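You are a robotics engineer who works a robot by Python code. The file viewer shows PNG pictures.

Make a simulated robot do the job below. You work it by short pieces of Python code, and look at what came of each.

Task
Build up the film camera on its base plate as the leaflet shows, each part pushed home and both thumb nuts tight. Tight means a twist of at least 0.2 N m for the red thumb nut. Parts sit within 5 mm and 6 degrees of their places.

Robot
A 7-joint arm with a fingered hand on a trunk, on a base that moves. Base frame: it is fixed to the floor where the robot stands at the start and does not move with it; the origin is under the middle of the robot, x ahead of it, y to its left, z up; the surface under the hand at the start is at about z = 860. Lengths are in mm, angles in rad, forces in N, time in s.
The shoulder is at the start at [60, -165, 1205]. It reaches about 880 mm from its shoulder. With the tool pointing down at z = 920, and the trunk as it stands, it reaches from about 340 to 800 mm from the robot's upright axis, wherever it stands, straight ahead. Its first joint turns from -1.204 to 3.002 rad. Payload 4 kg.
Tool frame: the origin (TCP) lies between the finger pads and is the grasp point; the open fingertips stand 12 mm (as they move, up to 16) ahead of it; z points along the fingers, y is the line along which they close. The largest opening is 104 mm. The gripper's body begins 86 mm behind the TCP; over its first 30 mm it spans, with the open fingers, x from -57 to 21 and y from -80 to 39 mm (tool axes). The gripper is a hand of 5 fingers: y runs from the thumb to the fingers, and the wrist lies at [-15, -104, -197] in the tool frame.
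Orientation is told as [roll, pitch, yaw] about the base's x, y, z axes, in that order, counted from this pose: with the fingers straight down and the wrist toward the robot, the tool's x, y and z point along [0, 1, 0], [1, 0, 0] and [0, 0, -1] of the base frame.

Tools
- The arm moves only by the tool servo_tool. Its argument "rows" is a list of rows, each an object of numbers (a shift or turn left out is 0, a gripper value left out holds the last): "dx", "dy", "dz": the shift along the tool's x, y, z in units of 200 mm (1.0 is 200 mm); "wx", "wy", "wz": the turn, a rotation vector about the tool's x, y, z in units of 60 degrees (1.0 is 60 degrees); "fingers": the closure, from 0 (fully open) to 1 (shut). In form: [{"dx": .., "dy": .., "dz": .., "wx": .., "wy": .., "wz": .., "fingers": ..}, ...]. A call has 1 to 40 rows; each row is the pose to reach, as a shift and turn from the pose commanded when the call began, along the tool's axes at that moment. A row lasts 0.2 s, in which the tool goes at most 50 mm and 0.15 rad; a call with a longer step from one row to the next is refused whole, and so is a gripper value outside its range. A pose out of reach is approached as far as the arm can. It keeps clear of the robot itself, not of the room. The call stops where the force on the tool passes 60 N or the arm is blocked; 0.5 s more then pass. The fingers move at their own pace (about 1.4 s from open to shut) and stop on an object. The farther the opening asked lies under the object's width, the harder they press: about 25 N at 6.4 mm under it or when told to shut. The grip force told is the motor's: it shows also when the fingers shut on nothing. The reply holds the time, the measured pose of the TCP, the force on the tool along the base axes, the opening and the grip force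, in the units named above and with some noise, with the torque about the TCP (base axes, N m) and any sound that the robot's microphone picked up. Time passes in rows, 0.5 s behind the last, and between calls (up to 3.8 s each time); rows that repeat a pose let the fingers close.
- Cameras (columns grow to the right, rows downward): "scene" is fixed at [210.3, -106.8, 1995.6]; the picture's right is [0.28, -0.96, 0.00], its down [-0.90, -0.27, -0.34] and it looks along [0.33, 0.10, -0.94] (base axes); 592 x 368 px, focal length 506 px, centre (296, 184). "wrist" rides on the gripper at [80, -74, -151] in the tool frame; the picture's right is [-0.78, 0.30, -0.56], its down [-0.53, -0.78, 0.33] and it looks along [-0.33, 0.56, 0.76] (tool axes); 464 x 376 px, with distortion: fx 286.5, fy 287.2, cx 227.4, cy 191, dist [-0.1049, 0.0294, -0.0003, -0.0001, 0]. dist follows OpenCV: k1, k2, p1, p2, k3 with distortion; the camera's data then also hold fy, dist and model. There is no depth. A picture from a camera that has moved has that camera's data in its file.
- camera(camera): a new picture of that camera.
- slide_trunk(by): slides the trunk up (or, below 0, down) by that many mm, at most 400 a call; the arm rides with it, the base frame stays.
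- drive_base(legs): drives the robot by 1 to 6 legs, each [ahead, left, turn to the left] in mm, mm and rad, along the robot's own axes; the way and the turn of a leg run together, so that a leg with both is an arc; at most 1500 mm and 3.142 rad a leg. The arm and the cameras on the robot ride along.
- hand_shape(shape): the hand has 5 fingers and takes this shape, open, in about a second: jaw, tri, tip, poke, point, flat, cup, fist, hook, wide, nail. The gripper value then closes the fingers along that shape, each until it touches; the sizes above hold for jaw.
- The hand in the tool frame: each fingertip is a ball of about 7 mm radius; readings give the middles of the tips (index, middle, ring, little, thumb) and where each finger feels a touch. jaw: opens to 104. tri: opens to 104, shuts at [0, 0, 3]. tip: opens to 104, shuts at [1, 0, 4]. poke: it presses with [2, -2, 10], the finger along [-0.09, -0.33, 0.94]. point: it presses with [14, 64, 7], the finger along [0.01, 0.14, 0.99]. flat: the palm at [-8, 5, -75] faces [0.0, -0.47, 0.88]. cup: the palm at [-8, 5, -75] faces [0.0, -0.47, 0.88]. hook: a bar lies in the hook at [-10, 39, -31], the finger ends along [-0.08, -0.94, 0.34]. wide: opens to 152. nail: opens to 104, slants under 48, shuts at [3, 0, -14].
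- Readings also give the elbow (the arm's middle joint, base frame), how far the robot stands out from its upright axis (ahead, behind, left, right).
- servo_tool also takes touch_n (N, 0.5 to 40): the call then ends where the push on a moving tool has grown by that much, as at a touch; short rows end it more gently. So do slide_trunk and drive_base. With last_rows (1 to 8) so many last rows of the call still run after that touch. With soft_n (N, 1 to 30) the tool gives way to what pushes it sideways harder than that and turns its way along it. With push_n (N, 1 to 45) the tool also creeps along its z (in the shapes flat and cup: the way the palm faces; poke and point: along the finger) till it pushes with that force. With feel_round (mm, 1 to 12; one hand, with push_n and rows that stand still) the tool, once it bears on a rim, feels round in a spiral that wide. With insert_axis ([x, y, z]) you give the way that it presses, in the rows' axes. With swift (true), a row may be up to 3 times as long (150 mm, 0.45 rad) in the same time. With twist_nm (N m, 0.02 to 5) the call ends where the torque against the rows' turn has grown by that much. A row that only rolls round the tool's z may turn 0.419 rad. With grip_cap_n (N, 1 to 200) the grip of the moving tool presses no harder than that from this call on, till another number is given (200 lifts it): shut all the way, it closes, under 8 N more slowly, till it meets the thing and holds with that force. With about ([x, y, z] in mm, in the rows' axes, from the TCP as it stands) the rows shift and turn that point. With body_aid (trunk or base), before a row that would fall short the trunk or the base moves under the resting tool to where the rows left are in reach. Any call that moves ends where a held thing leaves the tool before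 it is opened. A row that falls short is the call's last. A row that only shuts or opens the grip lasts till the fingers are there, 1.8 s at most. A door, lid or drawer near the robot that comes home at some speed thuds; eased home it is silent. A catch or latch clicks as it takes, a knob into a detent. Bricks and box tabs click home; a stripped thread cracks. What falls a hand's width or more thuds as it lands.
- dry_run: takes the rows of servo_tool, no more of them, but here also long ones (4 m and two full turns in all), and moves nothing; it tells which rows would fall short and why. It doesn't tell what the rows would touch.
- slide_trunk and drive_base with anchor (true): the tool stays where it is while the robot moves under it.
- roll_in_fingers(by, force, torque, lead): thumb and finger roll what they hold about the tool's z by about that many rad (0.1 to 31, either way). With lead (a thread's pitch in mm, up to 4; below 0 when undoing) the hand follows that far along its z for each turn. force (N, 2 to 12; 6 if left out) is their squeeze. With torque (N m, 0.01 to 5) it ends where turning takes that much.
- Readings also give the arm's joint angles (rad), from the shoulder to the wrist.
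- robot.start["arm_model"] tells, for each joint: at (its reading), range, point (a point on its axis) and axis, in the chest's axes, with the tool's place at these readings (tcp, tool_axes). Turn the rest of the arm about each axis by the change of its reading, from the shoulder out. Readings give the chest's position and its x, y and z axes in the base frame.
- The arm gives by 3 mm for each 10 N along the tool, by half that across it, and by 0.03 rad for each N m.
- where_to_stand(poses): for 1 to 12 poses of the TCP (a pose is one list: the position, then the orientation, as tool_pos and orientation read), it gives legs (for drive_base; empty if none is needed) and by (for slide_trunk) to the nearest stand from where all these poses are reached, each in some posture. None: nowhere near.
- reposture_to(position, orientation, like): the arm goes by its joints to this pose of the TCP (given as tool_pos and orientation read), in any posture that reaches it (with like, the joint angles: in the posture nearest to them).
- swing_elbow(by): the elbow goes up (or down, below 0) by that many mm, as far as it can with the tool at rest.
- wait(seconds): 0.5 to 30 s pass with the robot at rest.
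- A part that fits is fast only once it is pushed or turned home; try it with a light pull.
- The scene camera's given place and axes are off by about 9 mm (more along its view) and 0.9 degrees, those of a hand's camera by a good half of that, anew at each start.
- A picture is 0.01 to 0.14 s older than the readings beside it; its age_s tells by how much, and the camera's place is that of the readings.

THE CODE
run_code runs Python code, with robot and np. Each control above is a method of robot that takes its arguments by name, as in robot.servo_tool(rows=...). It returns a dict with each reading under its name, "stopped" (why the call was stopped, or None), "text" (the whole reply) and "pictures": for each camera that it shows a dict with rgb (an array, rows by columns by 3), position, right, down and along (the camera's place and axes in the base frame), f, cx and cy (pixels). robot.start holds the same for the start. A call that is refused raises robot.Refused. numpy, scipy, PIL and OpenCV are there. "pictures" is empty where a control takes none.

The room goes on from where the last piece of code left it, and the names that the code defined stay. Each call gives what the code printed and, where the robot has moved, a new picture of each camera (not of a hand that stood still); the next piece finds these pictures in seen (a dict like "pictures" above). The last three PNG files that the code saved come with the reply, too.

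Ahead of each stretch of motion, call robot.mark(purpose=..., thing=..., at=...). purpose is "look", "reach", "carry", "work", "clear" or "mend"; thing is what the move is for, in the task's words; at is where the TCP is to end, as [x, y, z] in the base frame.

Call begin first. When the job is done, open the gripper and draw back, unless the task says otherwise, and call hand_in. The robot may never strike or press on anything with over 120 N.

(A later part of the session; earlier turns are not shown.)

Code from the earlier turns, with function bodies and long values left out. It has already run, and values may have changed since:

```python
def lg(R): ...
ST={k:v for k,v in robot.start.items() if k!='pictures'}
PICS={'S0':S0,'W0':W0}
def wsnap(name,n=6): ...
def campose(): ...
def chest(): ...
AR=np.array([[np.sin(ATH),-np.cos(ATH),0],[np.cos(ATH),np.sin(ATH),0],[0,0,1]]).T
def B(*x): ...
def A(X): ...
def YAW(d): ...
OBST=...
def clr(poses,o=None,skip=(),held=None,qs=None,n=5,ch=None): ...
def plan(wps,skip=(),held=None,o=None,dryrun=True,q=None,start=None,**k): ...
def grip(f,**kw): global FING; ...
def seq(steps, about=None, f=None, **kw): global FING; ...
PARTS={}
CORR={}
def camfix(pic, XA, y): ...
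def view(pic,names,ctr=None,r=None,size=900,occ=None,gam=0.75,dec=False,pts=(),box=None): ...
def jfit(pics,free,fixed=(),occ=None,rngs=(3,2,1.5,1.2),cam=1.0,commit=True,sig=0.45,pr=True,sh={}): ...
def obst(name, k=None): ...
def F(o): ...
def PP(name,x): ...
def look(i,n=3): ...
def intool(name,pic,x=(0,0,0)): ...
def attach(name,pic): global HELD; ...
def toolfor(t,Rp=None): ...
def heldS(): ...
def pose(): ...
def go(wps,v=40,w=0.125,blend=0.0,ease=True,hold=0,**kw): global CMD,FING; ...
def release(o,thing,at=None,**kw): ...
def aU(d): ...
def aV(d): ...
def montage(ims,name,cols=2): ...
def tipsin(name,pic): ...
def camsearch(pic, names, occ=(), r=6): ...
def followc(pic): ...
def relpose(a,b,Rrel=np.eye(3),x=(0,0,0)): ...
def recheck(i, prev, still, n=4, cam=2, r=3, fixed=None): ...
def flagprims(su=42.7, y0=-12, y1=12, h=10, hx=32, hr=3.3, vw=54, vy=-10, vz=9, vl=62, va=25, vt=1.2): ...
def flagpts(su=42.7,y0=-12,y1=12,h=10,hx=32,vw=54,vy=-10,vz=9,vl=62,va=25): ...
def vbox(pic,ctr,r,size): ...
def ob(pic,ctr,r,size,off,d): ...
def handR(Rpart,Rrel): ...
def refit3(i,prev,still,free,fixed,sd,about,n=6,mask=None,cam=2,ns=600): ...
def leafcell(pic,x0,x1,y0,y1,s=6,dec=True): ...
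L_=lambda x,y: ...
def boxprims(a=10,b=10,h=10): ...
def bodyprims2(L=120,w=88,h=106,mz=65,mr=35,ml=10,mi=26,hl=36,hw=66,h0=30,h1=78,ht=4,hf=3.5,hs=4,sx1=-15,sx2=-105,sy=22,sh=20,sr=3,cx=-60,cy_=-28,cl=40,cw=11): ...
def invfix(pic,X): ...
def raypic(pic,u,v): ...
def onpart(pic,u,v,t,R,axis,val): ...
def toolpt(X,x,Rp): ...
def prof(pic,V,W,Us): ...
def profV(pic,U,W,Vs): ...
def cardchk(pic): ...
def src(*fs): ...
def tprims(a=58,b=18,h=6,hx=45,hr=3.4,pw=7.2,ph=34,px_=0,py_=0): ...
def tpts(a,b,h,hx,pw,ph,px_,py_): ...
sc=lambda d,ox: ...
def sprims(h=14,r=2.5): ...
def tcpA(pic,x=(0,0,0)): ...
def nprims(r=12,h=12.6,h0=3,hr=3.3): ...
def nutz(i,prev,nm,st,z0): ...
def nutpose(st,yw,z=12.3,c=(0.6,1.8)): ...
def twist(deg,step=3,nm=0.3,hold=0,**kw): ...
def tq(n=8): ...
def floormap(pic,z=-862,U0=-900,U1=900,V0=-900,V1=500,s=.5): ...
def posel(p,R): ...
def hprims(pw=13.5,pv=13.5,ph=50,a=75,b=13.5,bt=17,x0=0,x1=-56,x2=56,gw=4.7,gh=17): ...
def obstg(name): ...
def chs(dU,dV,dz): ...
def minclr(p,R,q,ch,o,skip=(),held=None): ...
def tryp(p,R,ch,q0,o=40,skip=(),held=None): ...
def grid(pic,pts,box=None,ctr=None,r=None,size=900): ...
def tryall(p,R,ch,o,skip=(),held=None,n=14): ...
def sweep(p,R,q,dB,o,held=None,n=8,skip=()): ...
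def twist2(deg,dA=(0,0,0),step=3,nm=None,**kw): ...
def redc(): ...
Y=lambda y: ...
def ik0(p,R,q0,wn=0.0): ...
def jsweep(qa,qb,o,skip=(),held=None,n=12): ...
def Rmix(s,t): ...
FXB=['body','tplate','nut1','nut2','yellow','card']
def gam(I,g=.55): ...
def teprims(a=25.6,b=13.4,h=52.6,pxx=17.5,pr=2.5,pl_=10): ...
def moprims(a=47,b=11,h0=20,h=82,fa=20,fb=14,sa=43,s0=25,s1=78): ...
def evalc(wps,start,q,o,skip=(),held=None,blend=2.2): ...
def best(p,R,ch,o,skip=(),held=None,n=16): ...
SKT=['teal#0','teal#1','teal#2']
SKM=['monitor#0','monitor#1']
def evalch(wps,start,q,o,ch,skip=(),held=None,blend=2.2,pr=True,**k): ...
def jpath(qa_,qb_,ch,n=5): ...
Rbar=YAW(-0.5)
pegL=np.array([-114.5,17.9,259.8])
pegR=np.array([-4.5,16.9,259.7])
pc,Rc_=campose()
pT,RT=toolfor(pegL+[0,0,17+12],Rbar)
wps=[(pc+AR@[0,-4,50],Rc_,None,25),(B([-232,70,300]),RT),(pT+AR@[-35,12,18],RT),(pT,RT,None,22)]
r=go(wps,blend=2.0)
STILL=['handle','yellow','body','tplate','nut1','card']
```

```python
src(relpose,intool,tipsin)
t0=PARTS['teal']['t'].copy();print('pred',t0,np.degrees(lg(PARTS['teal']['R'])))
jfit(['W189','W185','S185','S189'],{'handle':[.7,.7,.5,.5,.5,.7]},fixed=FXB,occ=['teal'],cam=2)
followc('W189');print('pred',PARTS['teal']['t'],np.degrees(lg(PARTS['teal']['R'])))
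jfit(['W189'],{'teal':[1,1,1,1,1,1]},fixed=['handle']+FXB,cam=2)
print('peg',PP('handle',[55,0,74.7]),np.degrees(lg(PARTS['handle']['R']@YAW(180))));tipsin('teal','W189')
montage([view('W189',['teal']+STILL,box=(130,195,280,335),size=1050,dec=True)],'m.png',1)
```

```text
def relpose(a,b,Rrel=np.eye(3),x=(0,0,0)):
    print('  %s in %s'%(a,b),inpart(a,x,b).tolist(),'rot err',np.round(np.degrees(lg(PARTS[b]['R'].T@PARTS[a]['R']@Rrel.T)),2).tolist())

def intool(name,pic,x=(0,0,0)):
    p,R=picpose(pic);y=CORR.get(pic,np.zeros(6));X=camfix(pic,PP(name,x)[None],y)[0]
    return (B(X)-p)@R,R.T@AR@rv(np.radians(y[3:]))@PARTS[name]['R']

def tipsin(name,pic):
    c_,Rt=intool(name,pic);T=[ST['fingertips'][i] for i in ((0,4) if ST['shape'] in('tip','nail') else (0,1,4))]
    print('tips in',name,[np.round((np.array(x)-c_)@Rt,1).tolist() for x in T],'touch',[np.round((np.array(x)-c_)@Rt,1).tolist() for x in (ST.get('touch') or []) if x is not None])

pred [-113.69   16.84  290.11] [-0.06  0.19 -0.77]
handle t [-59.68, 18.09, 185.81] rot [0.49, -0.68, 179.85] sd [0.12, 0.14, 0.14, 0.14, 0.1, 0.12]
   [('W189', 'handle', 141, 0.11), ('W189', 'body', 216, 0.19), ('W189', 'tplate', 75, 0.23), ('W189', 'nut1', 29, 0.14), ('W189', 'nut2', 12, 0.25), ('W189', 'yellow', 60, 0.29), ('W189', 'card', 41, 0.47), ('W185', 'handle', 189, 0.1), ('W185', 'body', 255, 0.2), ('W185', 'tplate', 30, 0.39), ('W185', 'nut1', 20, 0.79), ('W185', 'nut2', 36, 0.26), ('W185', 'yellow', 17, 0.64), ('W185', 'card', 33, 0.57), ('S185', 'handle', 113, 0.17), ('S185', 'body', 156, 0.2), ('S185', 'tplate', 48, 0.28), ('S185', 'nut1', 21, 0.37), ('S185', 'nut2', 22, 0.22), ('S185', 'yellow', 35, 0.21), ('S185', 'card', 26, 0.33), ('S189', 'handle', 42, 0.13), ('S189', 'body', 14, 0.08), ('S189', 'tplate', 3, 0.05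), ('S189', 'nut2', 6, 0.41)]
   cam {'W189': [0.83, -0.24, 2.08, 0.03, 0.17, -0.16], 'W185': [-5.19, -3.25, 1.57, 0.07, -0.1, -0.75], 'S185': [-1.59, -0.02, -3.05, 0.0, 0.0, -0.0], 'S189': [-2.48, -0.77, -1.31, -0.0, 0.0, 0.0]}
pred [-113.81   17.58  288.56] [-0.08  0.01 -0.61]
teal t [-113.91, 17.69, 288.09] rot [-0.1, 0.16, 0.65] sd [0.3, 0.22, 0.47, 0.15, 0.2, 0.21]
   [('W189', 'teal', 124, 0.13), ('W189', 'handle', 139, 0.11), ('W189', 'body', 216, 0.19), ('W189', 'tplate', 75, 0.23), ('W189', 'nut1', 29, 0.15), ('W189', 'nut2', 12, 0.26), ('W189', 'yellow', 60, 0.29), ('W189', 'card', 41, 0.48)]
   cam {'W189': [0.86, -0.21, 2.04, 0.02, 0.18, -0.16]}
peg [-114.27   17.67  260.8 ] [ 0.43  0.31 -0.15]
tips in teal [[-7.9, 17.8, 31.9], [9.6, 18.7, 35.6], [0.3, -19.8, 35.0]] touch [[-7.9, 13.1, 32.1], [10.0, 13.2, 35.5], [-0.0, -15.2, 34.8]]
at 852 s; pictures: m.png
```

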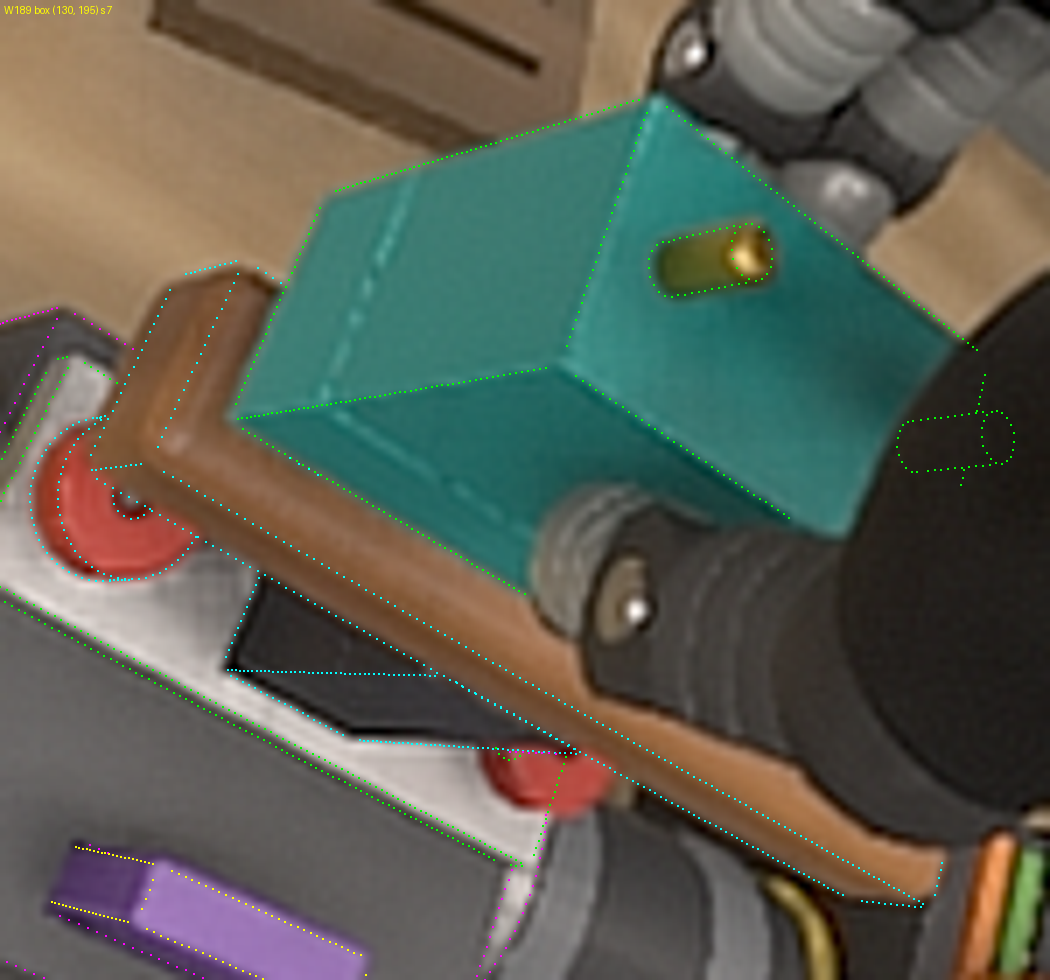

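```python
attach('teal','W189')
ab=PARTS['teal']['t'].copy()
st=[([-0.4,0,-4],[0,0,-0.5]),([-0.4,0,-8],[0,0,-0.8])]+[([-0.4,0,-z],[0,0,-0.8]) for z in (11,14,18,22,26,29,31)]
r=seq(st,about=ab,touch_n=3)
pics=look(190,5);CORR['S190']=CORR['S189'].copy();CORR['W190']=CORR['W189'].copy()
followc('W190');camsearch('W190',STILL,['teal'],r=2);followc('W190')
jfit(['W190'],{'teal':[1,1,1,1,1,1]},fixed=['handle']+FXB,cam=2)
relpose('teal','handle',YAW(180));tipsin('teal','W190')
montage([view('W190',['teal']+STILL,box=(130,195,280,335),size=1050,dec=True)],'m.png',1)
```

```text
held teal at [ 6.72 -1.55 37.45] rot off deg [ 0.35  9.91 -1.31]
t 854.6 pos [515.4, 77.8, 1164.6] ori [-9.63 -0.17  9.91] F [0.2, -0.1, 0.6] T [-0.03, 0.02, 0.0] open 20.3 grip 13.9 | stop: stopped in row 9: the force on the tool changed by as much as was asked; the commanded pose now lies on the row's line, as far along as the tool got {'stopped in row 9': "the force on the tool changed by as much as was asked; the commanded pose now lies on the row's line, as far along as the tool got"}
  moved [ -1.22   0.96 -25.3 ] [-0.11 -0.07 -0.56] nowA [-114.22   19.49  302.55] FA [0.14 0.18 0.6 ] TA [-0.03, -0.03, 0.0]
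camsearch W190 [ 1.2  0.1  2.3  0.   0.2 -0.2] score 4.96
teal t [-115.21, 18.63, 262.29] rot [-0.01, -0.62, -0.35] sd [0.28, 0.21, 0.45, 0.15, 0.2, 0.2]
   [('W190', 'teal', 128, 0.15), ('W190', 'handle', 95, 0.09), ('W190', 'body', 218, 0.17), ('W190', 'tplate', 89, 0.24), ('W190', 'nut1', 35, 0.26), ('W190', 'nut2', 15, 0.36), ('W190', 'yellow', 67, 0.19), ('W190', 'card', 41, 0.58)]
   cam {'W190': [0.67, 0.12, 2.07, -0.01, 0.06, -0.19]}
  teal in handle [55.95, -0.97, 76.18] rot err [0.45, 0.93, -0.2]
tips in teal [[-7.7, 17.6, 32.3], [10.0, 16.9, 35.6], [0.0, -19.3, 35.0]] touch [[-7.7, 13.0, 32.7], [9.0, 13.1, 36.0], [-0.0, -14.6, 35.2]]
at 855 s; pictures: scene, wrist, m.png
```

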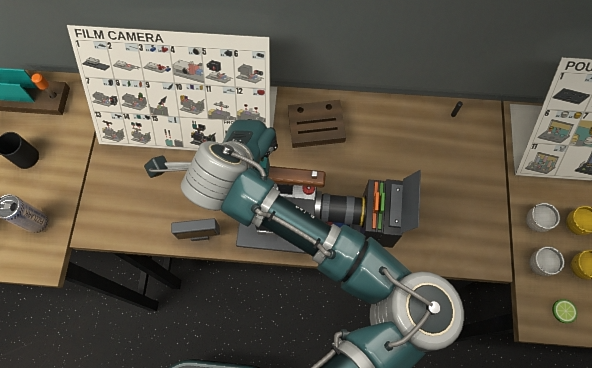

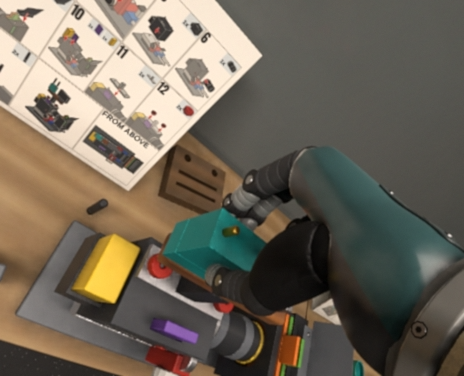

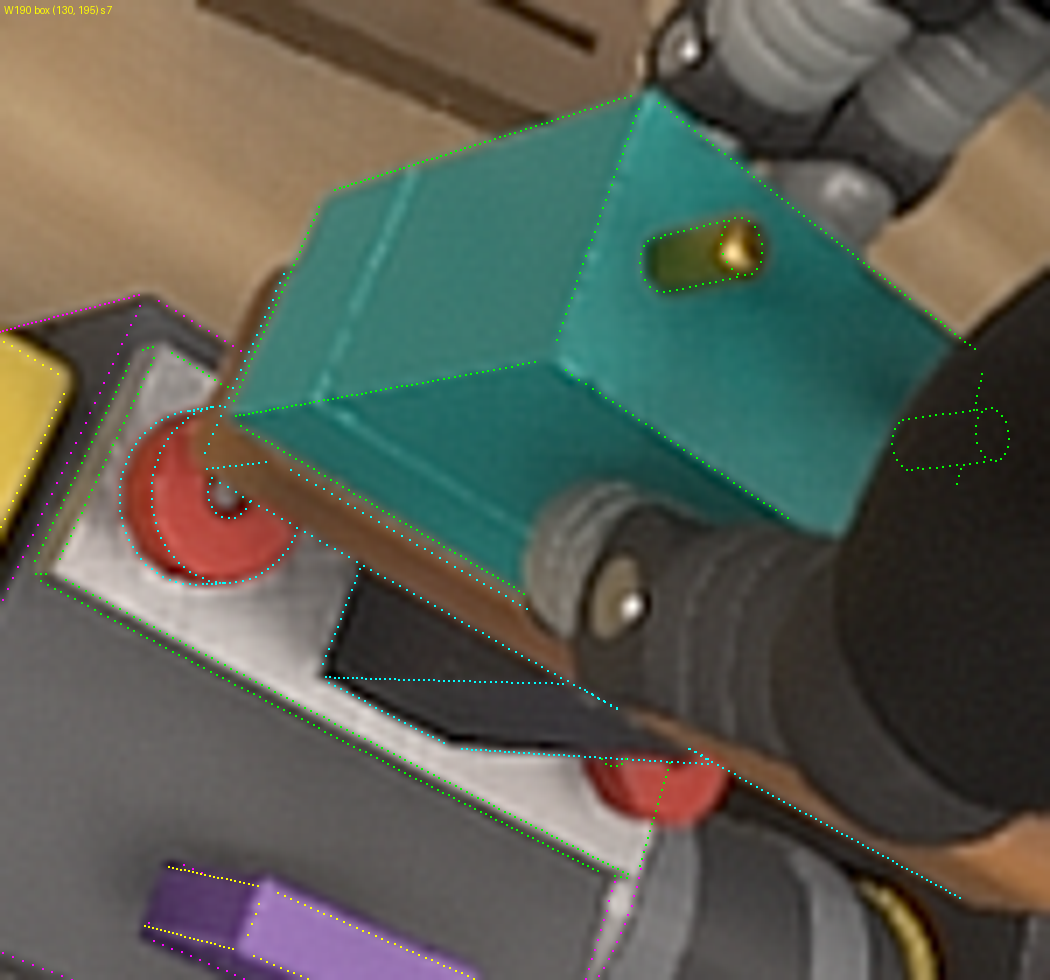

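```python
robot.mark(purpose='work',thing='teal box (transmitter)',at=(pose()[0]+[0,0,-2]).round().tolist())
r=seq([([0,-0.3,-z],[0,0,0]) for z in (1.5,3,4.5,6,7)],touch_n=10)
print(r.get('sound'),[l for l in r['text'].split('\n') if 'sound' in l or 'heard' in l])
wsnap('W191',5);CORR['W191']=CORR['W190'].copy()
followc('W191');camsearch('W191',STILL,['teal'],r=2);followc('W191')
jfit(['W191'],{'teal':[1,1,1.5,1,1,1]},fixed=['handle']+FXB,cam=2)
relpose('teal','handle',YAW(180));tipsin('teal','W191')
montage([view('W191',['teal']+STILL,box=(130,195,280,335),size=1050,dec=True)],'m.png',1)
```

```text
t 856.4 pos [515.6, 78.0, 1164.2] ori [-9.4  -0.52  9.91] F [0.5, 0.8, 1.2] T [-0.01, 0.02, 0.02] open 20.5 grip 14.1 | stop: stopped in row 5: the force on the tool changed by as much as was asked; the commanded pose now lies on the row's line, as far along as the tool got {'stopped in row 5': "the force on the tool changed by as much as was asked; the commanded pose now lies on the row's line, as far along as the tool got"}
  moved [ 0.27 -0.83 -0.49] [0.18 0.28 0.1 ] nowA [-113.95   18.66  302.07] FA [-0.69  0.65  1.2 ] TA [-0.02, -0.01, 0.02]
None []
camsearch W191 [ 0.8 -1.   2.  -0.   0.1 -0.2] score 4.96
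teal t [-115.39, 18.95, 261.93] rot [-0.03, -0.77, -0.53] sd [0.3, 0.23, 0.5, 0.16, 0.21, 0.21]
   [('W191', 'teal', 123, 0.16), ('W191', 'handle', 91, 0.11), ('W191', 'body', 227, 0.18), ('W191', 'tplate', 80, 0.16), ('W191', 'nut1', 31, 0.23), ('W191', 'nut2', 15, 0.32), ('W191', 'yellow', 67, 0.27), ('W191', 'card', 42, 0.59)]
   cam {'W191': [0.82, -0.7, 2.2, -0.08, 0.06, -0.27]}
  teal in handle [56.13, -1.29, 75.82] rot err [0.46, 1.08, -0.38]
tips in teal [[-8.7, 16.9, 33.7], [10.2, 17.0, 35.4], [0.4, -19.3, 34.8]] touch [[-7.8, 14.5, 32.2], [10.1, 13.4, 36.0], [-0.0, -14.5, 35.4]]
at 856 s; pictures: scene, wrist, m.png
```

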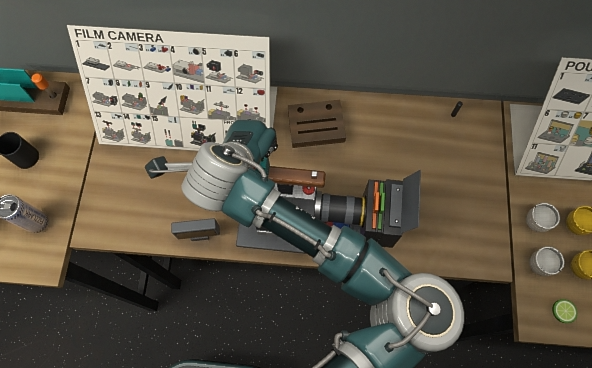

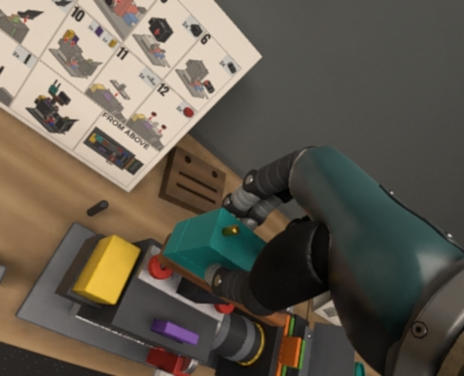

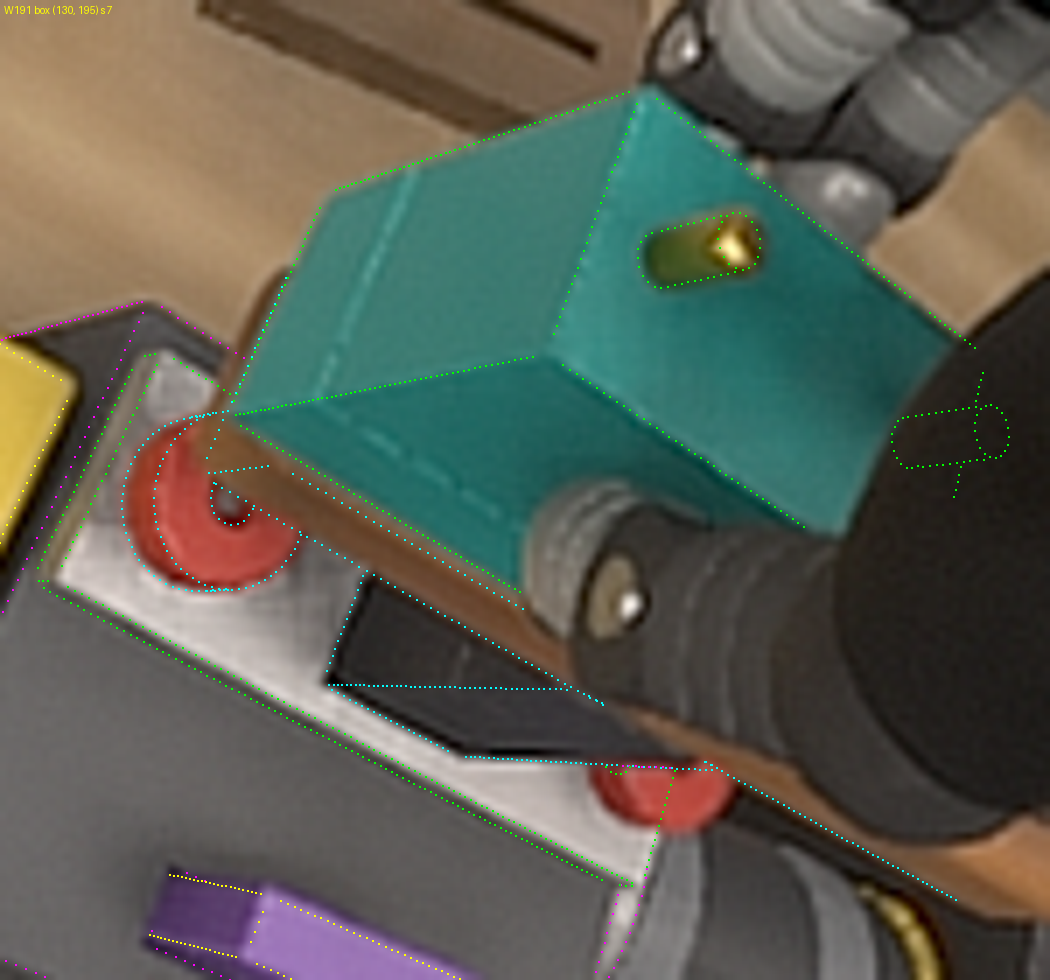

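```python
HELD=None;obst('teal')
gM=np.array([0,0,63.]);Rmo=PARTS['monitor']['R']
pc,Rc_=campose();qn=np.array(ST['joint angles'])
for nm,Rr in [('I',np.eye(3)),('aV-5',aV(-5)),('aU10',aU(10))]:
    print(nm)
    Rg=handR(Rmo,Rr);pg=B(PP('monitor',gM));pre=pg+AR@[0,0,42]
    wps=[(pc+AR@[0,0,42],Rc_,None,25),(pc+AR@[-60,-35,48],Rc_),(B([-240,-55,270]),Rg),(pre,Rg),(pg,Rg)]
    ps,qs=evalch(wps,(pc,Rc_),qn,44,chest(),skip=SKM,blend=1.8);clr(ps,o=44,skip=SKM,qs=qs)
    Rp=handR(Rbar,Rr);pp=B(pegR+gM)
    wps=[(pg+AR@[0,0,60],Rg),(B([-225,-70,300]),Rp),(B([-120,-70,350]),Rp),(pp+AR@[-5,-40,40],Rp),(pp+AR@[0,0,28],Rp),(pp,Rp)]
    ps2,qs2=evalch(wps,(pg,Rg),qs[-1],24,chest(),skip=SKM)
```

```text
I
    rows 14 err 0 q [0.87, 0.62, -1.56, 1.87, 0.27, -1.15, 1.32] mg [1.61, 1.02, 1.01, 0.31, 2.01, 0.28, 1.69] dqmax 0.10 el [79.0, -243.0, 333.0] (7, 'teal#0', 5, 0) end (44, 'body#3', 16)
clear: [('teal#0', 6, 'row0', 's5'), ('teal#1', 13, 'row3', 's5'), ('teal#2', 18, 'row1', 's5'), ('handle#3', 29, 'row0', 's17'), ('handle#1', 38, 'row0', 's0')]
    rows 16 err 0 q [1.24, 1.22, -1.17, 1.99, 1.05, -1.23, 0.81] mg [1.67, 1.02, 1.02, 0.17, 1.76, 0.32, 1.61] dqmax 0.12 el [212.0, -334.0, 482.0] (37, 'handle#2', 5, 15) end (37, 'handle#2', 5)
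aV-5
    rows 14 err 0 q [0.92, 0.57, -1.62, 1.86, 0.26, -1.24, 1.33] mg [1.61, 0.97, 0.95, 0.31, 2.01, 0.27, 1.67] dqmax 0.09 el [66.0, -229.0, 338.0] (7, 'teal#0', 5, 0) end (51, 'table', 0)
clear: [('teal#0', 6, 'row0', 's5'), ('teal#1', 13, 'row3', 's5'), ('teal#2', 18, 'row1', 's5'), ('handle#3', 29, 'row0', 's17'), ('handle#1', 38, 'row0', 's0')]
    rows 16 err 0 q [1.3, 1.19, -1.25, 2.01, 0.99, -1.29, 0.83] mg [1.6, 0.98, 0.96, 0.18, 1.81, 0.24, 1.61] dqmax 0.12 el [207.0, -323.0, 487.0] (36, 'handle#2', 0, 15) end (36, 'handle#2', 0)
aU10
    rows 14 err 0 q [0.8, 0.64, -1.58, 1.92, -0.02, -1.12, 1.45] mg [1.61, 1.05, 0.98, 0.22, 2.02, 0.28, 1.55] dqmax 0.14 el [87.0, -260.0, 321.0] (7, 'teal#0', 5, 0) end (42, 'body#3', 16)
clear: [('teal#0', 6, 'row0', 's5'), ('teal#1', 13, 'row3', 's5'), ('teal#2', 18, 'row1', 's5'), ('handle#3', 29, 'row0', 's17'), ('handle#1', 38, 'row0', 's0')]
    rows 16 err 0 q [1.12, 1.29, -1.12, 2.11, 0.84, -1.09, 0.93] mg [1.78, 1.05, 0.99, 0.06, 1.95, 0.29, 1.57] dqmax 0.14 el [221.0, -360.0, 478.0] (35, 'handle#2', 17, 15) end (35, 'handle#2', 17)
at 856 s; pictures: none, as the robot has not moved
```

```python
Rg=handR(Rmo,np.eye(3));pg=B(PP('monitor',gM));pre=pg+AR@[0,0,42]
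release(44,'teal box (transmitter)',at=pc+AR@[0,0,45],grip_cap_n=8)
wsnap('W192',4);CORR['W192']=CORR['W191'].copy()
print(np.array(ST['force'])@AR,ST.get('touch'))
pc,Rc_=campose()
wps=[(pc+AR@[0,0,46],Rc_,None,25),(pc+AR@[-60,-35,52],Rc_),(B([-240,-55,270]),Rg),(pre,Rg,F(42))]
ps,qs=plan(wps,o=44,blend=1.8)
montage([view('W192',['teal']+STILL,box=(130,195,280,335),size=1050,dec=True)],'m.png',1)
```

```text
t 858.1 pos [517.3, 76.7, 1162.7] ori [-9.4  -0.52  9.91] F [-0.4, 0.1, -0.3] T [0.0, 0.0, -0.01] open 41.6 grip 0.0 | stop: None 
  tips [[8.0, 28.7, 5.5], [-8.8, 29.3, 3.6], [-25.3, -7.2, -56.6], [-35.8, -7.5, -63.1], [0.3, -29.4, 2.9]]
[-0.18 -0.37 -0.3 ] None
rows 13 err 0.0 q [0.94, 0.64, -1.54, 1.97, 0.35, -1.23, 1.3] margin [1.61, 1.04, 1.03, 0.31, 2.01, 0.27, 1.7] elbowA [  86.37 -233.66  351.32]
clear: [('teal#0', 5, 'row0', 's5'), ('teal#1', 14, 'row3', 's5'), ('teal#2', 17, 'row1', 's5'), ('monitor#0', 21, 'row12', 's0'), ('handle#3', 27, 'row0', 's0')]
every row is in reach
at 858 s; pictures: scene, wrist, m.png
```

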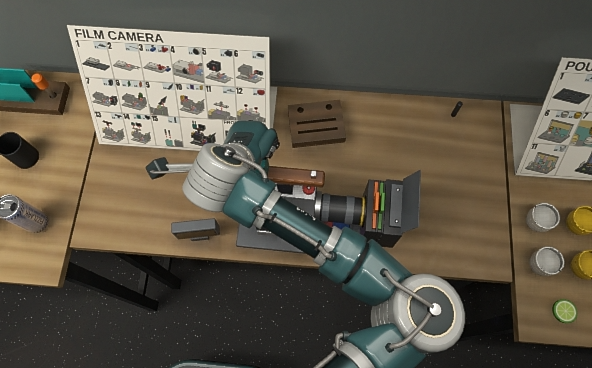

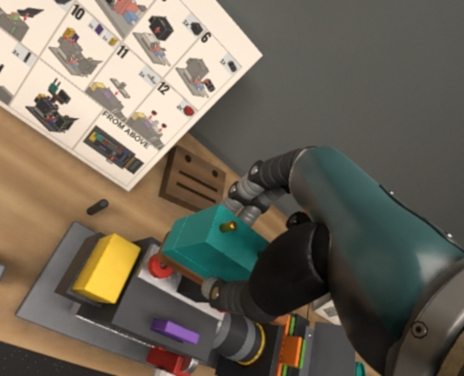

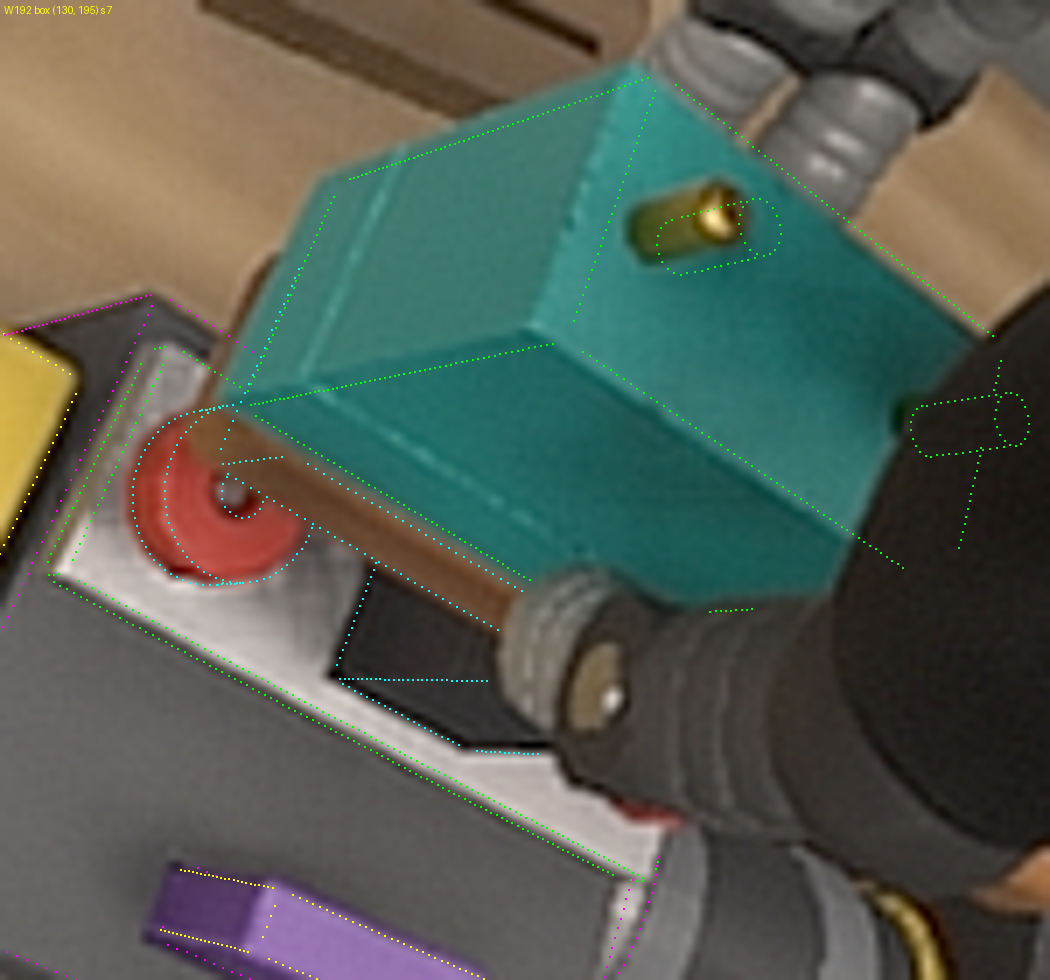

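```python
camsearch('W192',['yellow','body','tplate','nut1','card'],['teal','handle'],r=3)
jfit(['W192'],{'teal':[2,2,1.5,1.5,1.5,1.5],'handle':[.7,.7,.3,1,1,1]},fixed=FXB,cam=2)
relpose('teal','handle',YAW(180));tipsin('teal','W192')
robot.mark(purpose='reach',thing='monitor',at=pg.round().tolist())
r=go(wps,blend=1.8)
pics=look(193,6);CORR['S193']=CORR['S185'].copy();CORR['W193']=np.array([-1,0,0,0,0,0.])
camsearch('W193',['monitor'],[],r=5)
montage([view('W193',['monitor','teal','handle','yellow','body'],size=928),view('S193',['teal']+STILL,box=(200,120,340,240),size=840)],'m.png',2)
```

```text
camsearch W192 [-0.2 -0.8  1.7 -0.1  0.1 -0.3] score 4.98
teal t [-116.83, 19.07, 261.36] rot [-0.14, -1.5, -0.47] sd [0.29, 0.19, 0.43, 0.15, 0.19, 0.16]
handle t [-59.67, 18.02, 185.81] rot [-0.44, -0.38, 179.74] sd [0.31, 0.17, 0.29, 0.43, 0.49, 0.45]
   [('W192', 'teal', 147, 0.17), ('W192', 'handle', 45, 0.07), ('W192', 'body', 225, 0.17), ('W192', 'tplate', 78, 0.18), ('W192', 'nut1', 34, 0.32), ('W192', 'yellow', 67, 0.26), ('W192', 'card', 41, 0.56)]
   cam {'W192': [-0.01, -1.11, 1.68, -0.04, 0.13, -0.3]}
  teal in handle [56.79, -1.11, 75.82] rot err [0.38, 1.22, -0.21]
tips in teal [[-3.2, 29.1, 30.9], [13.2, 29.5, 35.1], [3.5, -29.1, 33.9]] touch []
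t 861.7 pos [420.6, 201.3, 967.5] ori [-0.34  0.4  22.29] F [-0.1, -0.3, 0.2] T [-0.02, 0.0, 0.02] open 40.3 grip 0.0 | stop: None 
  atA [-255.57  -50.46  105.58] errA [-0.63  0.1   0.58] [-0.32 -0.31 -0.5 ] FA [ 0.27 -0.16  0.2 ] q [0.866, 0.625, -1.45, 1.965, 0.326, -1.271, 1.244]
camsearch W193 [-4.5 -0.  -0.9  0.   0.   0. ] score 4.06
at 862 s; pictures: scene, wrist, m.png
```

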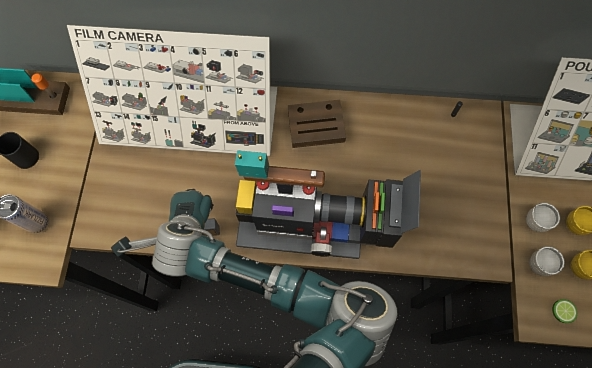

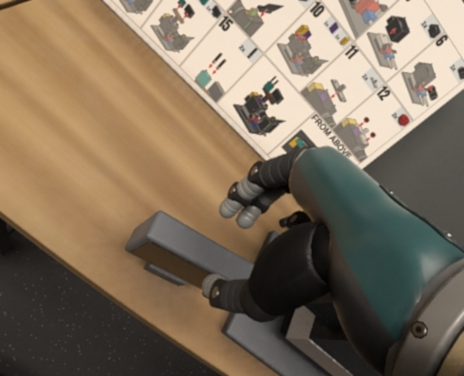

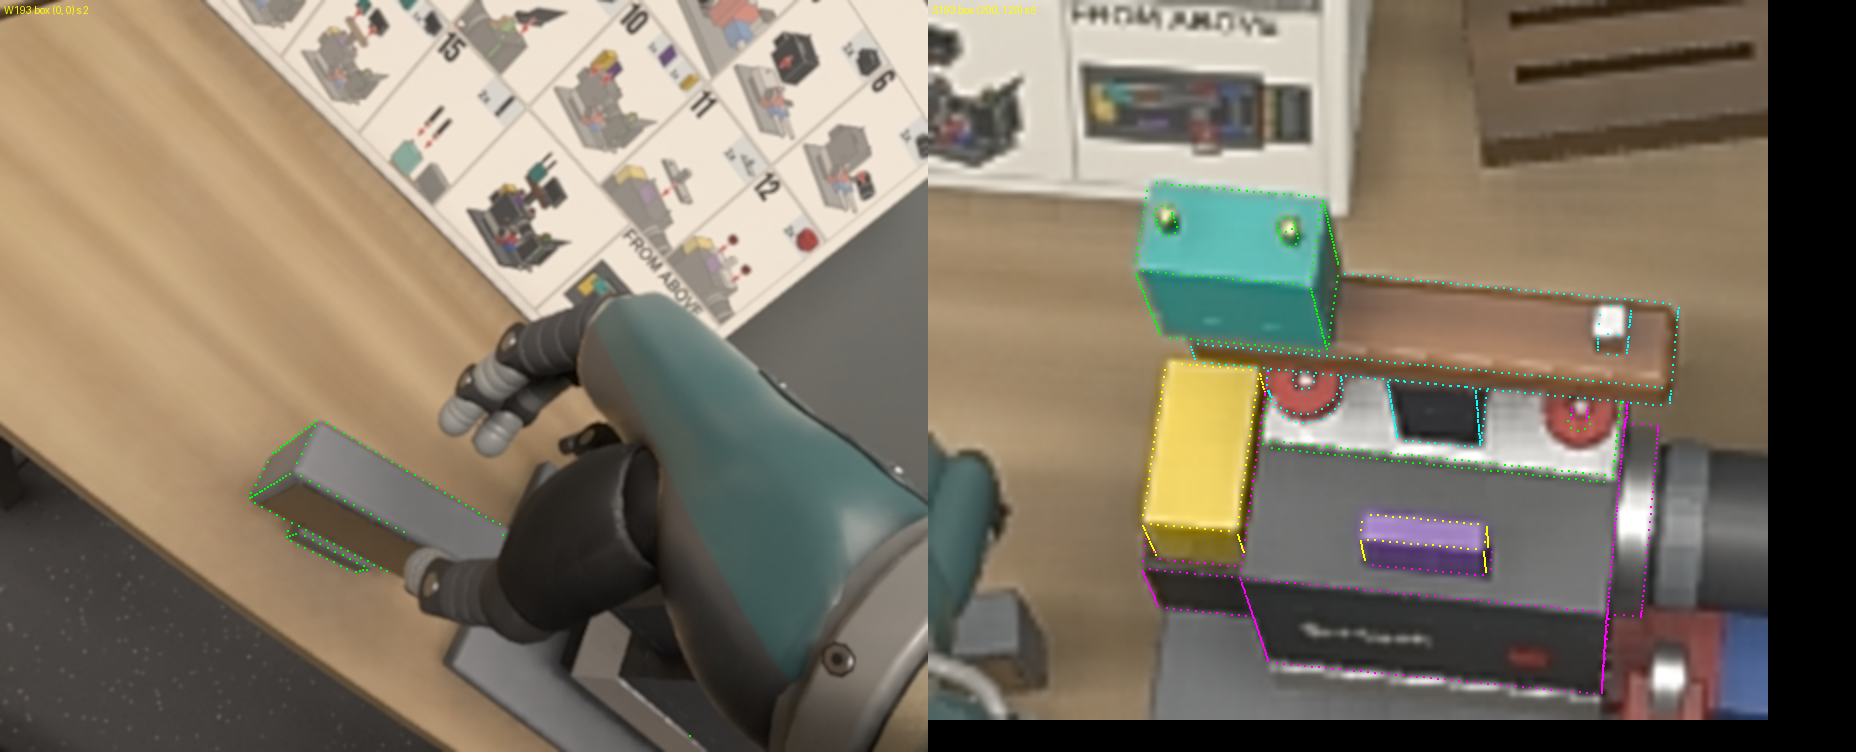

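```python
jfit(['W192','S193'],{'teal':[2,2,1.5,1.5,1.5,1.5],'handle':[.7,.7,.3,1.5,1.5,1]},fixed=FXB,cam=2)
relpose('teal','handle',YAW(180));print(PP('handle',[55,0,74.7]),PP('handle',[-55,0,74.7]))
PICS['S185'].pop('mask',None) if False else None
jfit(['W193','S185','W185','W113','W112','W163'],{'monitor':[1.5,1.5,.01,.01,.01,1.5]},fixed=['base'],cam=2,sh={'monitor':dict(a=1,b=.7,h0=1,h=1,fa=1,fb=.7)})
tipsin('monitor','W193')
montage([view('W193',['monitor'],box=(110,195,270,310),size=960,dec=True),view('W185',['monitor'],box=(50,0,170,80),size=840,dec=True)],'m.png',2)
```

```text
teal t [-116.18, 19.39, 260.68] rot [-0.23, -1.55, -0.56] sd [0.16, 0.14, 0.31, 0.13, 0.16, 0.15]
handle t [-59.53, 18.0, 185.79] rot [-1.5, -0.68, 179.37] sd [0.23, 0.15, 0.26, 0.2, 0.24, 0.21]
   [('W192', 'teal', 147, 0.19), ('W192', 'handle', 48, 0.11), ('W192', 'body', 225, 0.18), ('W192', 'tplate', 78, 0.2), ('W192', 'nut1', 33, 0.34), ('W192', 'yellow', 67, 0.25), ('W192', 'card', 41, 0.56), ('S193', 'teal', 93, 0.16), ('S193', 'handle', 120, 0.14), ('S193', 'body', 156, 0.22), ('S193', 'tplate', 48, 0.27), ('S193', 'nut1', 21, 0.37), ('S193', 'nut2', 22, 0.22), ('S193', 'yellow', 35, 0.17), ('S193', 'card', 25, 0.32)]
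   cam {'W192': [-0.38, -1.32, 1.68, -0.01, 0.06, -0.27], 'S193': [-1.08, -0.66, -0.81, 0.0, 0.0, -0.0]}
  teal in handle [55.4, -1.36, 75.81] rot err [0.67, 0.6, 0.07]
[-115.77   18.03  259.56] [ -5.79  16.83 261.4 ]
monitor t [-254.83, -49.83, 0.0] rot [0.0, -0.0, 11.54] sd [0.18, 0.14, 0.01, 0.01, 0.01, 0.08]
  shape monitor {'a': (45.9, 0.1), 'b': (11.3, 0.0), 'h0': (19.5, 0.2), 'h': (78.5, 0.2), 'fa': (19.7, 0.3), 'fb': (14.5, 0.1)}
   [('W193', 'monitor', 128, 0.22), ('W193', 'base', 68, 0.16), ('S185', 'monitor', 78, 0.16), ('S185', 'base', 238, 0.34), ('W185', 'monitor', 87, 0.24), ('W185', 'base', 66, 0.21), ('W113', 'monitor', 147, 0.1), ('W113', 'base', 22, 0.16), ('W112', 'monitor', 138, 0.19), ('W112', 'base', 27, 0.19), ('W163', 'monitor', 124, 0.12), ('W163', 'base', 227, 0.31)]
   cam {'W193': [-2.31, -0.04, -0.21, -0.2, 0.6, 0.25], 'S185': [-1.69, -0.51, -0.47, 0.0, 0.0, -0.0], 'W185': [-0.78, -1.81, 4.2, -0.24, -0.37, 0.12], 'W113': [-2.52, 0.04, 1.61, -0.14, -0.17, 0.33], 'W112': [0.83, 0.38, -0.18, -0.54, -0.59, 0.13], 'W163': [-0.04, -0.25, 1.17, 0.15, 0.03, 0.32]}
tips in monitor [[-6.0, 27.3, 102.4], [12.0, 27.9, 104.2], [2.4, -30.9, 104.7]] touch []
at 862 s; pictures: m.png
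```

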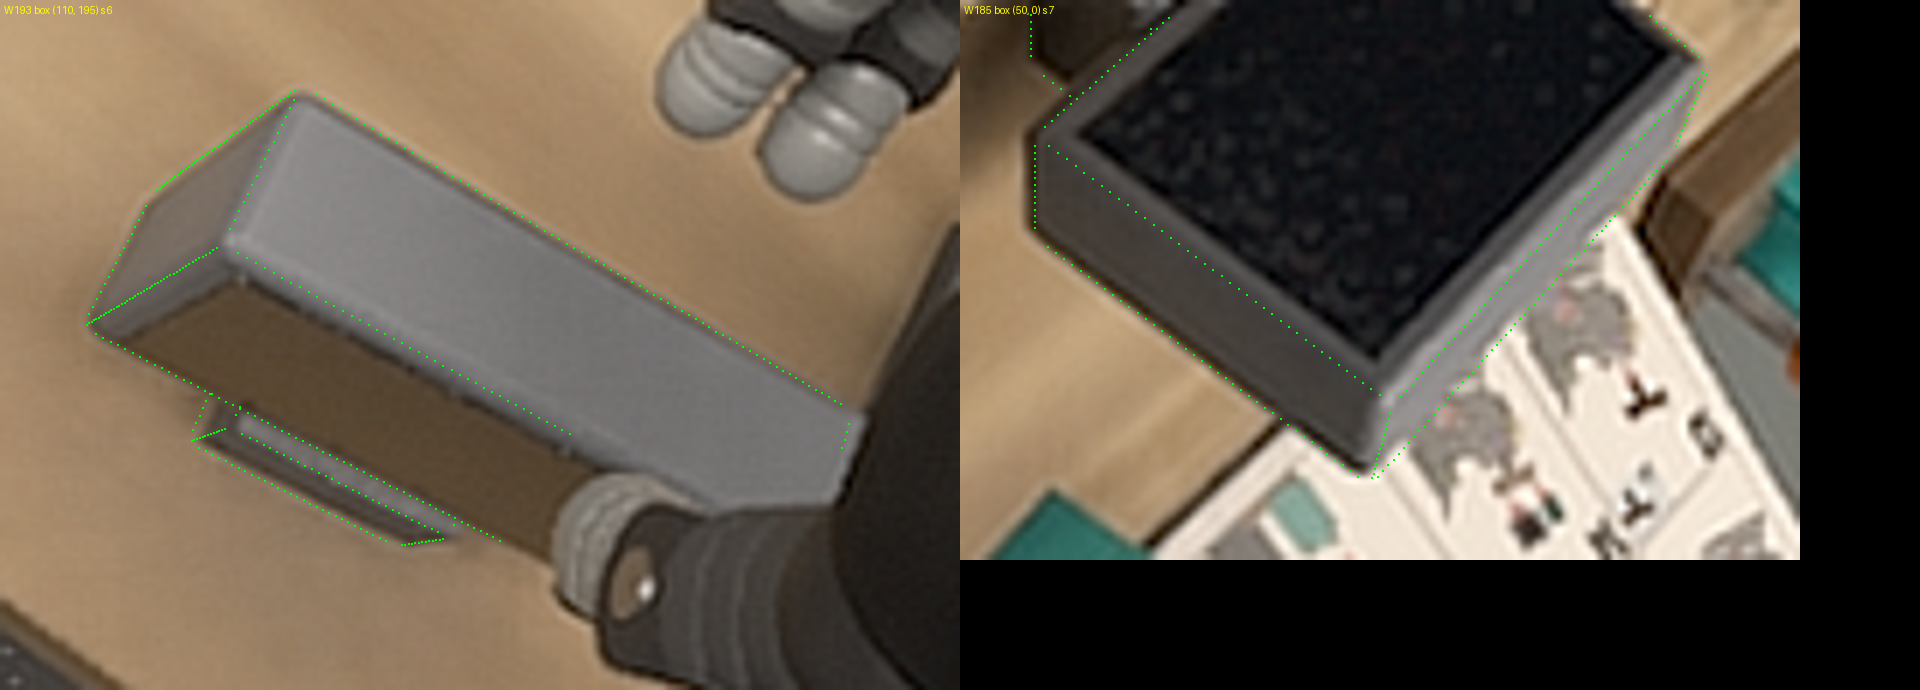

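```python
obst('teal');obst('handle')
Rmo=PARTS['monitor']['R'];d=Rmo@np.array([-2.4,1.7,-41]);pc,Rc_=campose();Rg=handR(Rmo,np.eye(3))
wps=[(pc+AR@(d*[.9,.9,.45]),Rg,None,20),(pc+AR@d,Rg,F(38),18)]
r=go(wps,blend=1.2,touch_n=5)
wsnap('W194',4);CORR['W194']=CORR['W193'].copy();camsearch('W194',['monitor'],[],r=3)
jfit(['W193','W194','S185'],{'monitor':[1,1,.01,.01,.01,1]},fixed=['base'],cam=2)
tipsin('monitor','W194')
montage([view('W194',['monitor'],box=(90,150,310,340),size=880)],'m.png',1)
```

```text
t 863.7 pos [421.6, 203.5, 926.8] ori [-0.17  0.06 23.15] F [-1.0, 0.1, -1.1] T [-0.01, 0.0, 0.0] open 36.0 grip 0.2 | stop: None 
  atA [-257.28  -49.04   64.14] errA [ 1.68  0.54 -1.32] [-0.03 -0.15  0.47] FA [-0.29 -0.96 -1.1 ] q [0.822, 0.602, -1.492, 1.871, 0.255, -1.171, 1.26]
camsearch W194 [-1.6 -0.9 -0.4 -0.2  0.6  0.2] score 3.47
monitor t [-254.71, -49.41, 0.0] rot [0.0, -0.0, 11.67] sd [0.25, 0.17, 0.01, 0.01, 0.01, 0.13]
   [('W193', 'monitor', 127, 0.21), ('W193', 'base', 66, 0.21), ('W194', 'monitor', 135, 0.26), ('W194', 'base', 36, 0.19), ('S185', 'monitor', 78, 0.16), ('S185', 'base', 236, 0.33)]
   cam {'W193': [-2.66, -0.63, -0.28, -0.18, 0.5, 0.35], 'W194': [-2.83, -0.59, -1.44, -0.27, 0.11, 0.33], 'S185': [-1.75, -0.77, -0.36, 0.0, 0.0, -0.0]}
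tips in monitor [[-7.8, 27.5, 61.2], [8.8, 27.0, 62.7], [1.6, -26.1, 63.6]] touch []
at 864 s; pictures: scene, wrist, m.png
```

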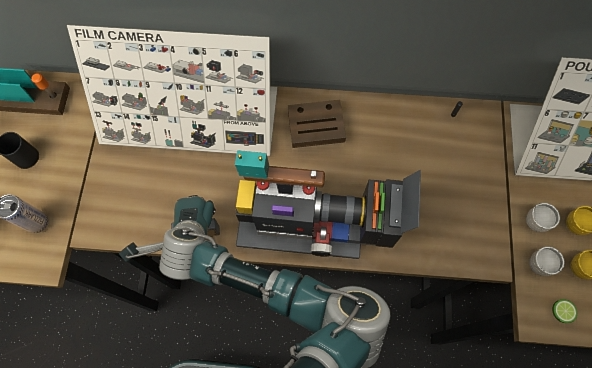

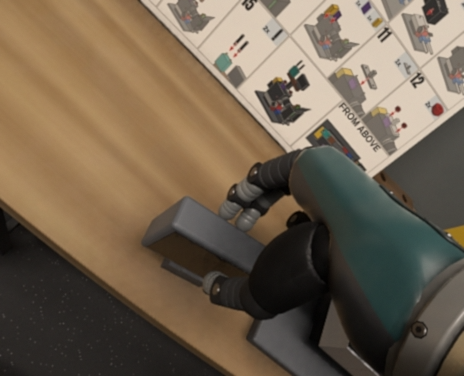

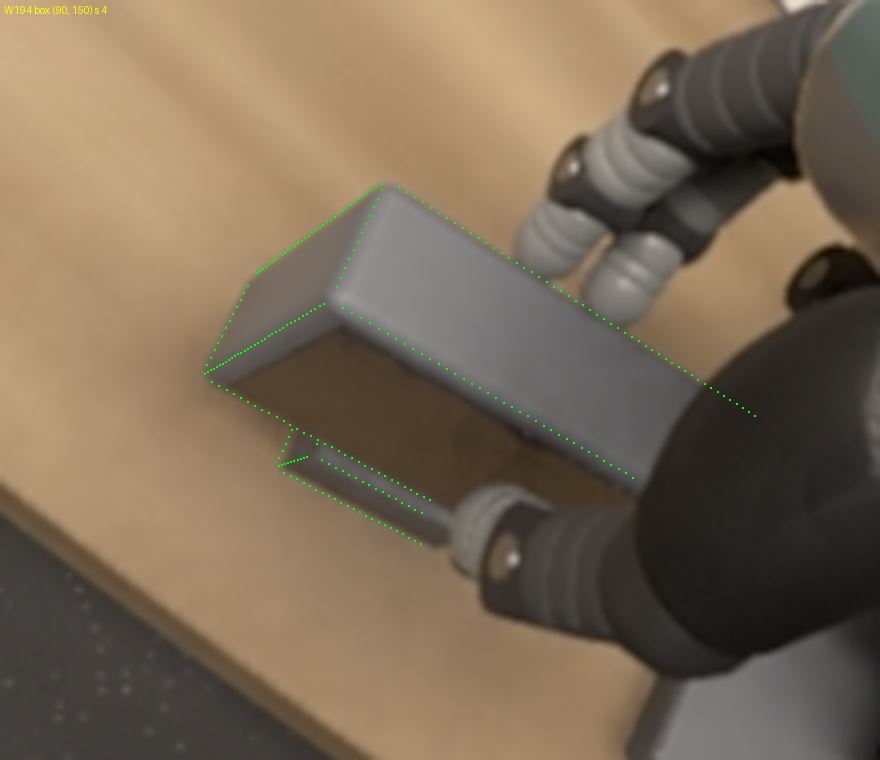

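```python
r=grip(F(13),grip_cap_n=7)
r=grip(1.0,grip_cap_n=14)
wsnap('W195',5);CORR['W195']=np.zeros(6)
y=CORR['W194'];PARTS['monitor']['t']=camfix('W194',PARTS['monitor']['t'][None],y)[0]
jfit(['W195'],{'monitor':[1.5,1.5,.5,1.5,1,2]},fixed=[],cam=0.01)
tipsin('monitor','W195');attach('monitor','W195');print(np.array(ST['force'])@AR)
montage([view('W195',['monitor'],box=(120,180,290,320),size=1020,dec=True)],'m.png',1)
```

```text
t 864.8 pos [421.4, 203.4, 926.6] ori [-0.17  0.06 23.15] F [1.6, 0.2, 0.4] T [-0.02, 0.0, 0.0] open 23.9 grip 6.9 | stop: None 
  tips [[7.9, 16.6, 4.0], [-8.6, 18.4, 3.2], [-24.7, -6.9, -61.4], [-36.1, -8.5, -66.7], [-0.1, -17.5, 1.8]]
t 865.5 pos [421.5, 203.4, 926.5] ori [-0.17  0.06 23.15] F [0.6, -0.6, 0.3] T [0.02, 0.01, 0.0] open 22.4 grip 14.0 | stop: None 
  tips [[9.2, 16.9, 4.2], [-8.8, 17.3, 3.1], [-24.4, -4.9, -65.5], [-37.6, -5.8, -70.2], [-0.3, -16.9, 2.0]]
monitor t [-258.1, -49.2, -2.25] rot [-0.14, -0.59, 12.69] sd [0.18, 0.15, 0.39, 0.13, 0.16, 0.17]
   [('W195', 'monitor', 151, 0.19)]
   cam {'W195': [0.0, 0.0, -0.0, 0.0, -0.0, 0.0]}
tips in monitor [[-7.9, 16.5, 62.1], [10.1, 16.7, 63.1], [1.2, -17.4, 64.2]] touch [[-8.2, 11.7, 63.2], [10.3, 11.6, 63.2], [-0.2, -12.3, 64.1]]
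held monitor at [ 0.56  0.38 66.21] rot off deg [ 0.13 -0.47 -0.7 ]
[0.7  0.47 0.3 ]
at 866 s; pictures: scene, wrist, m.png
```

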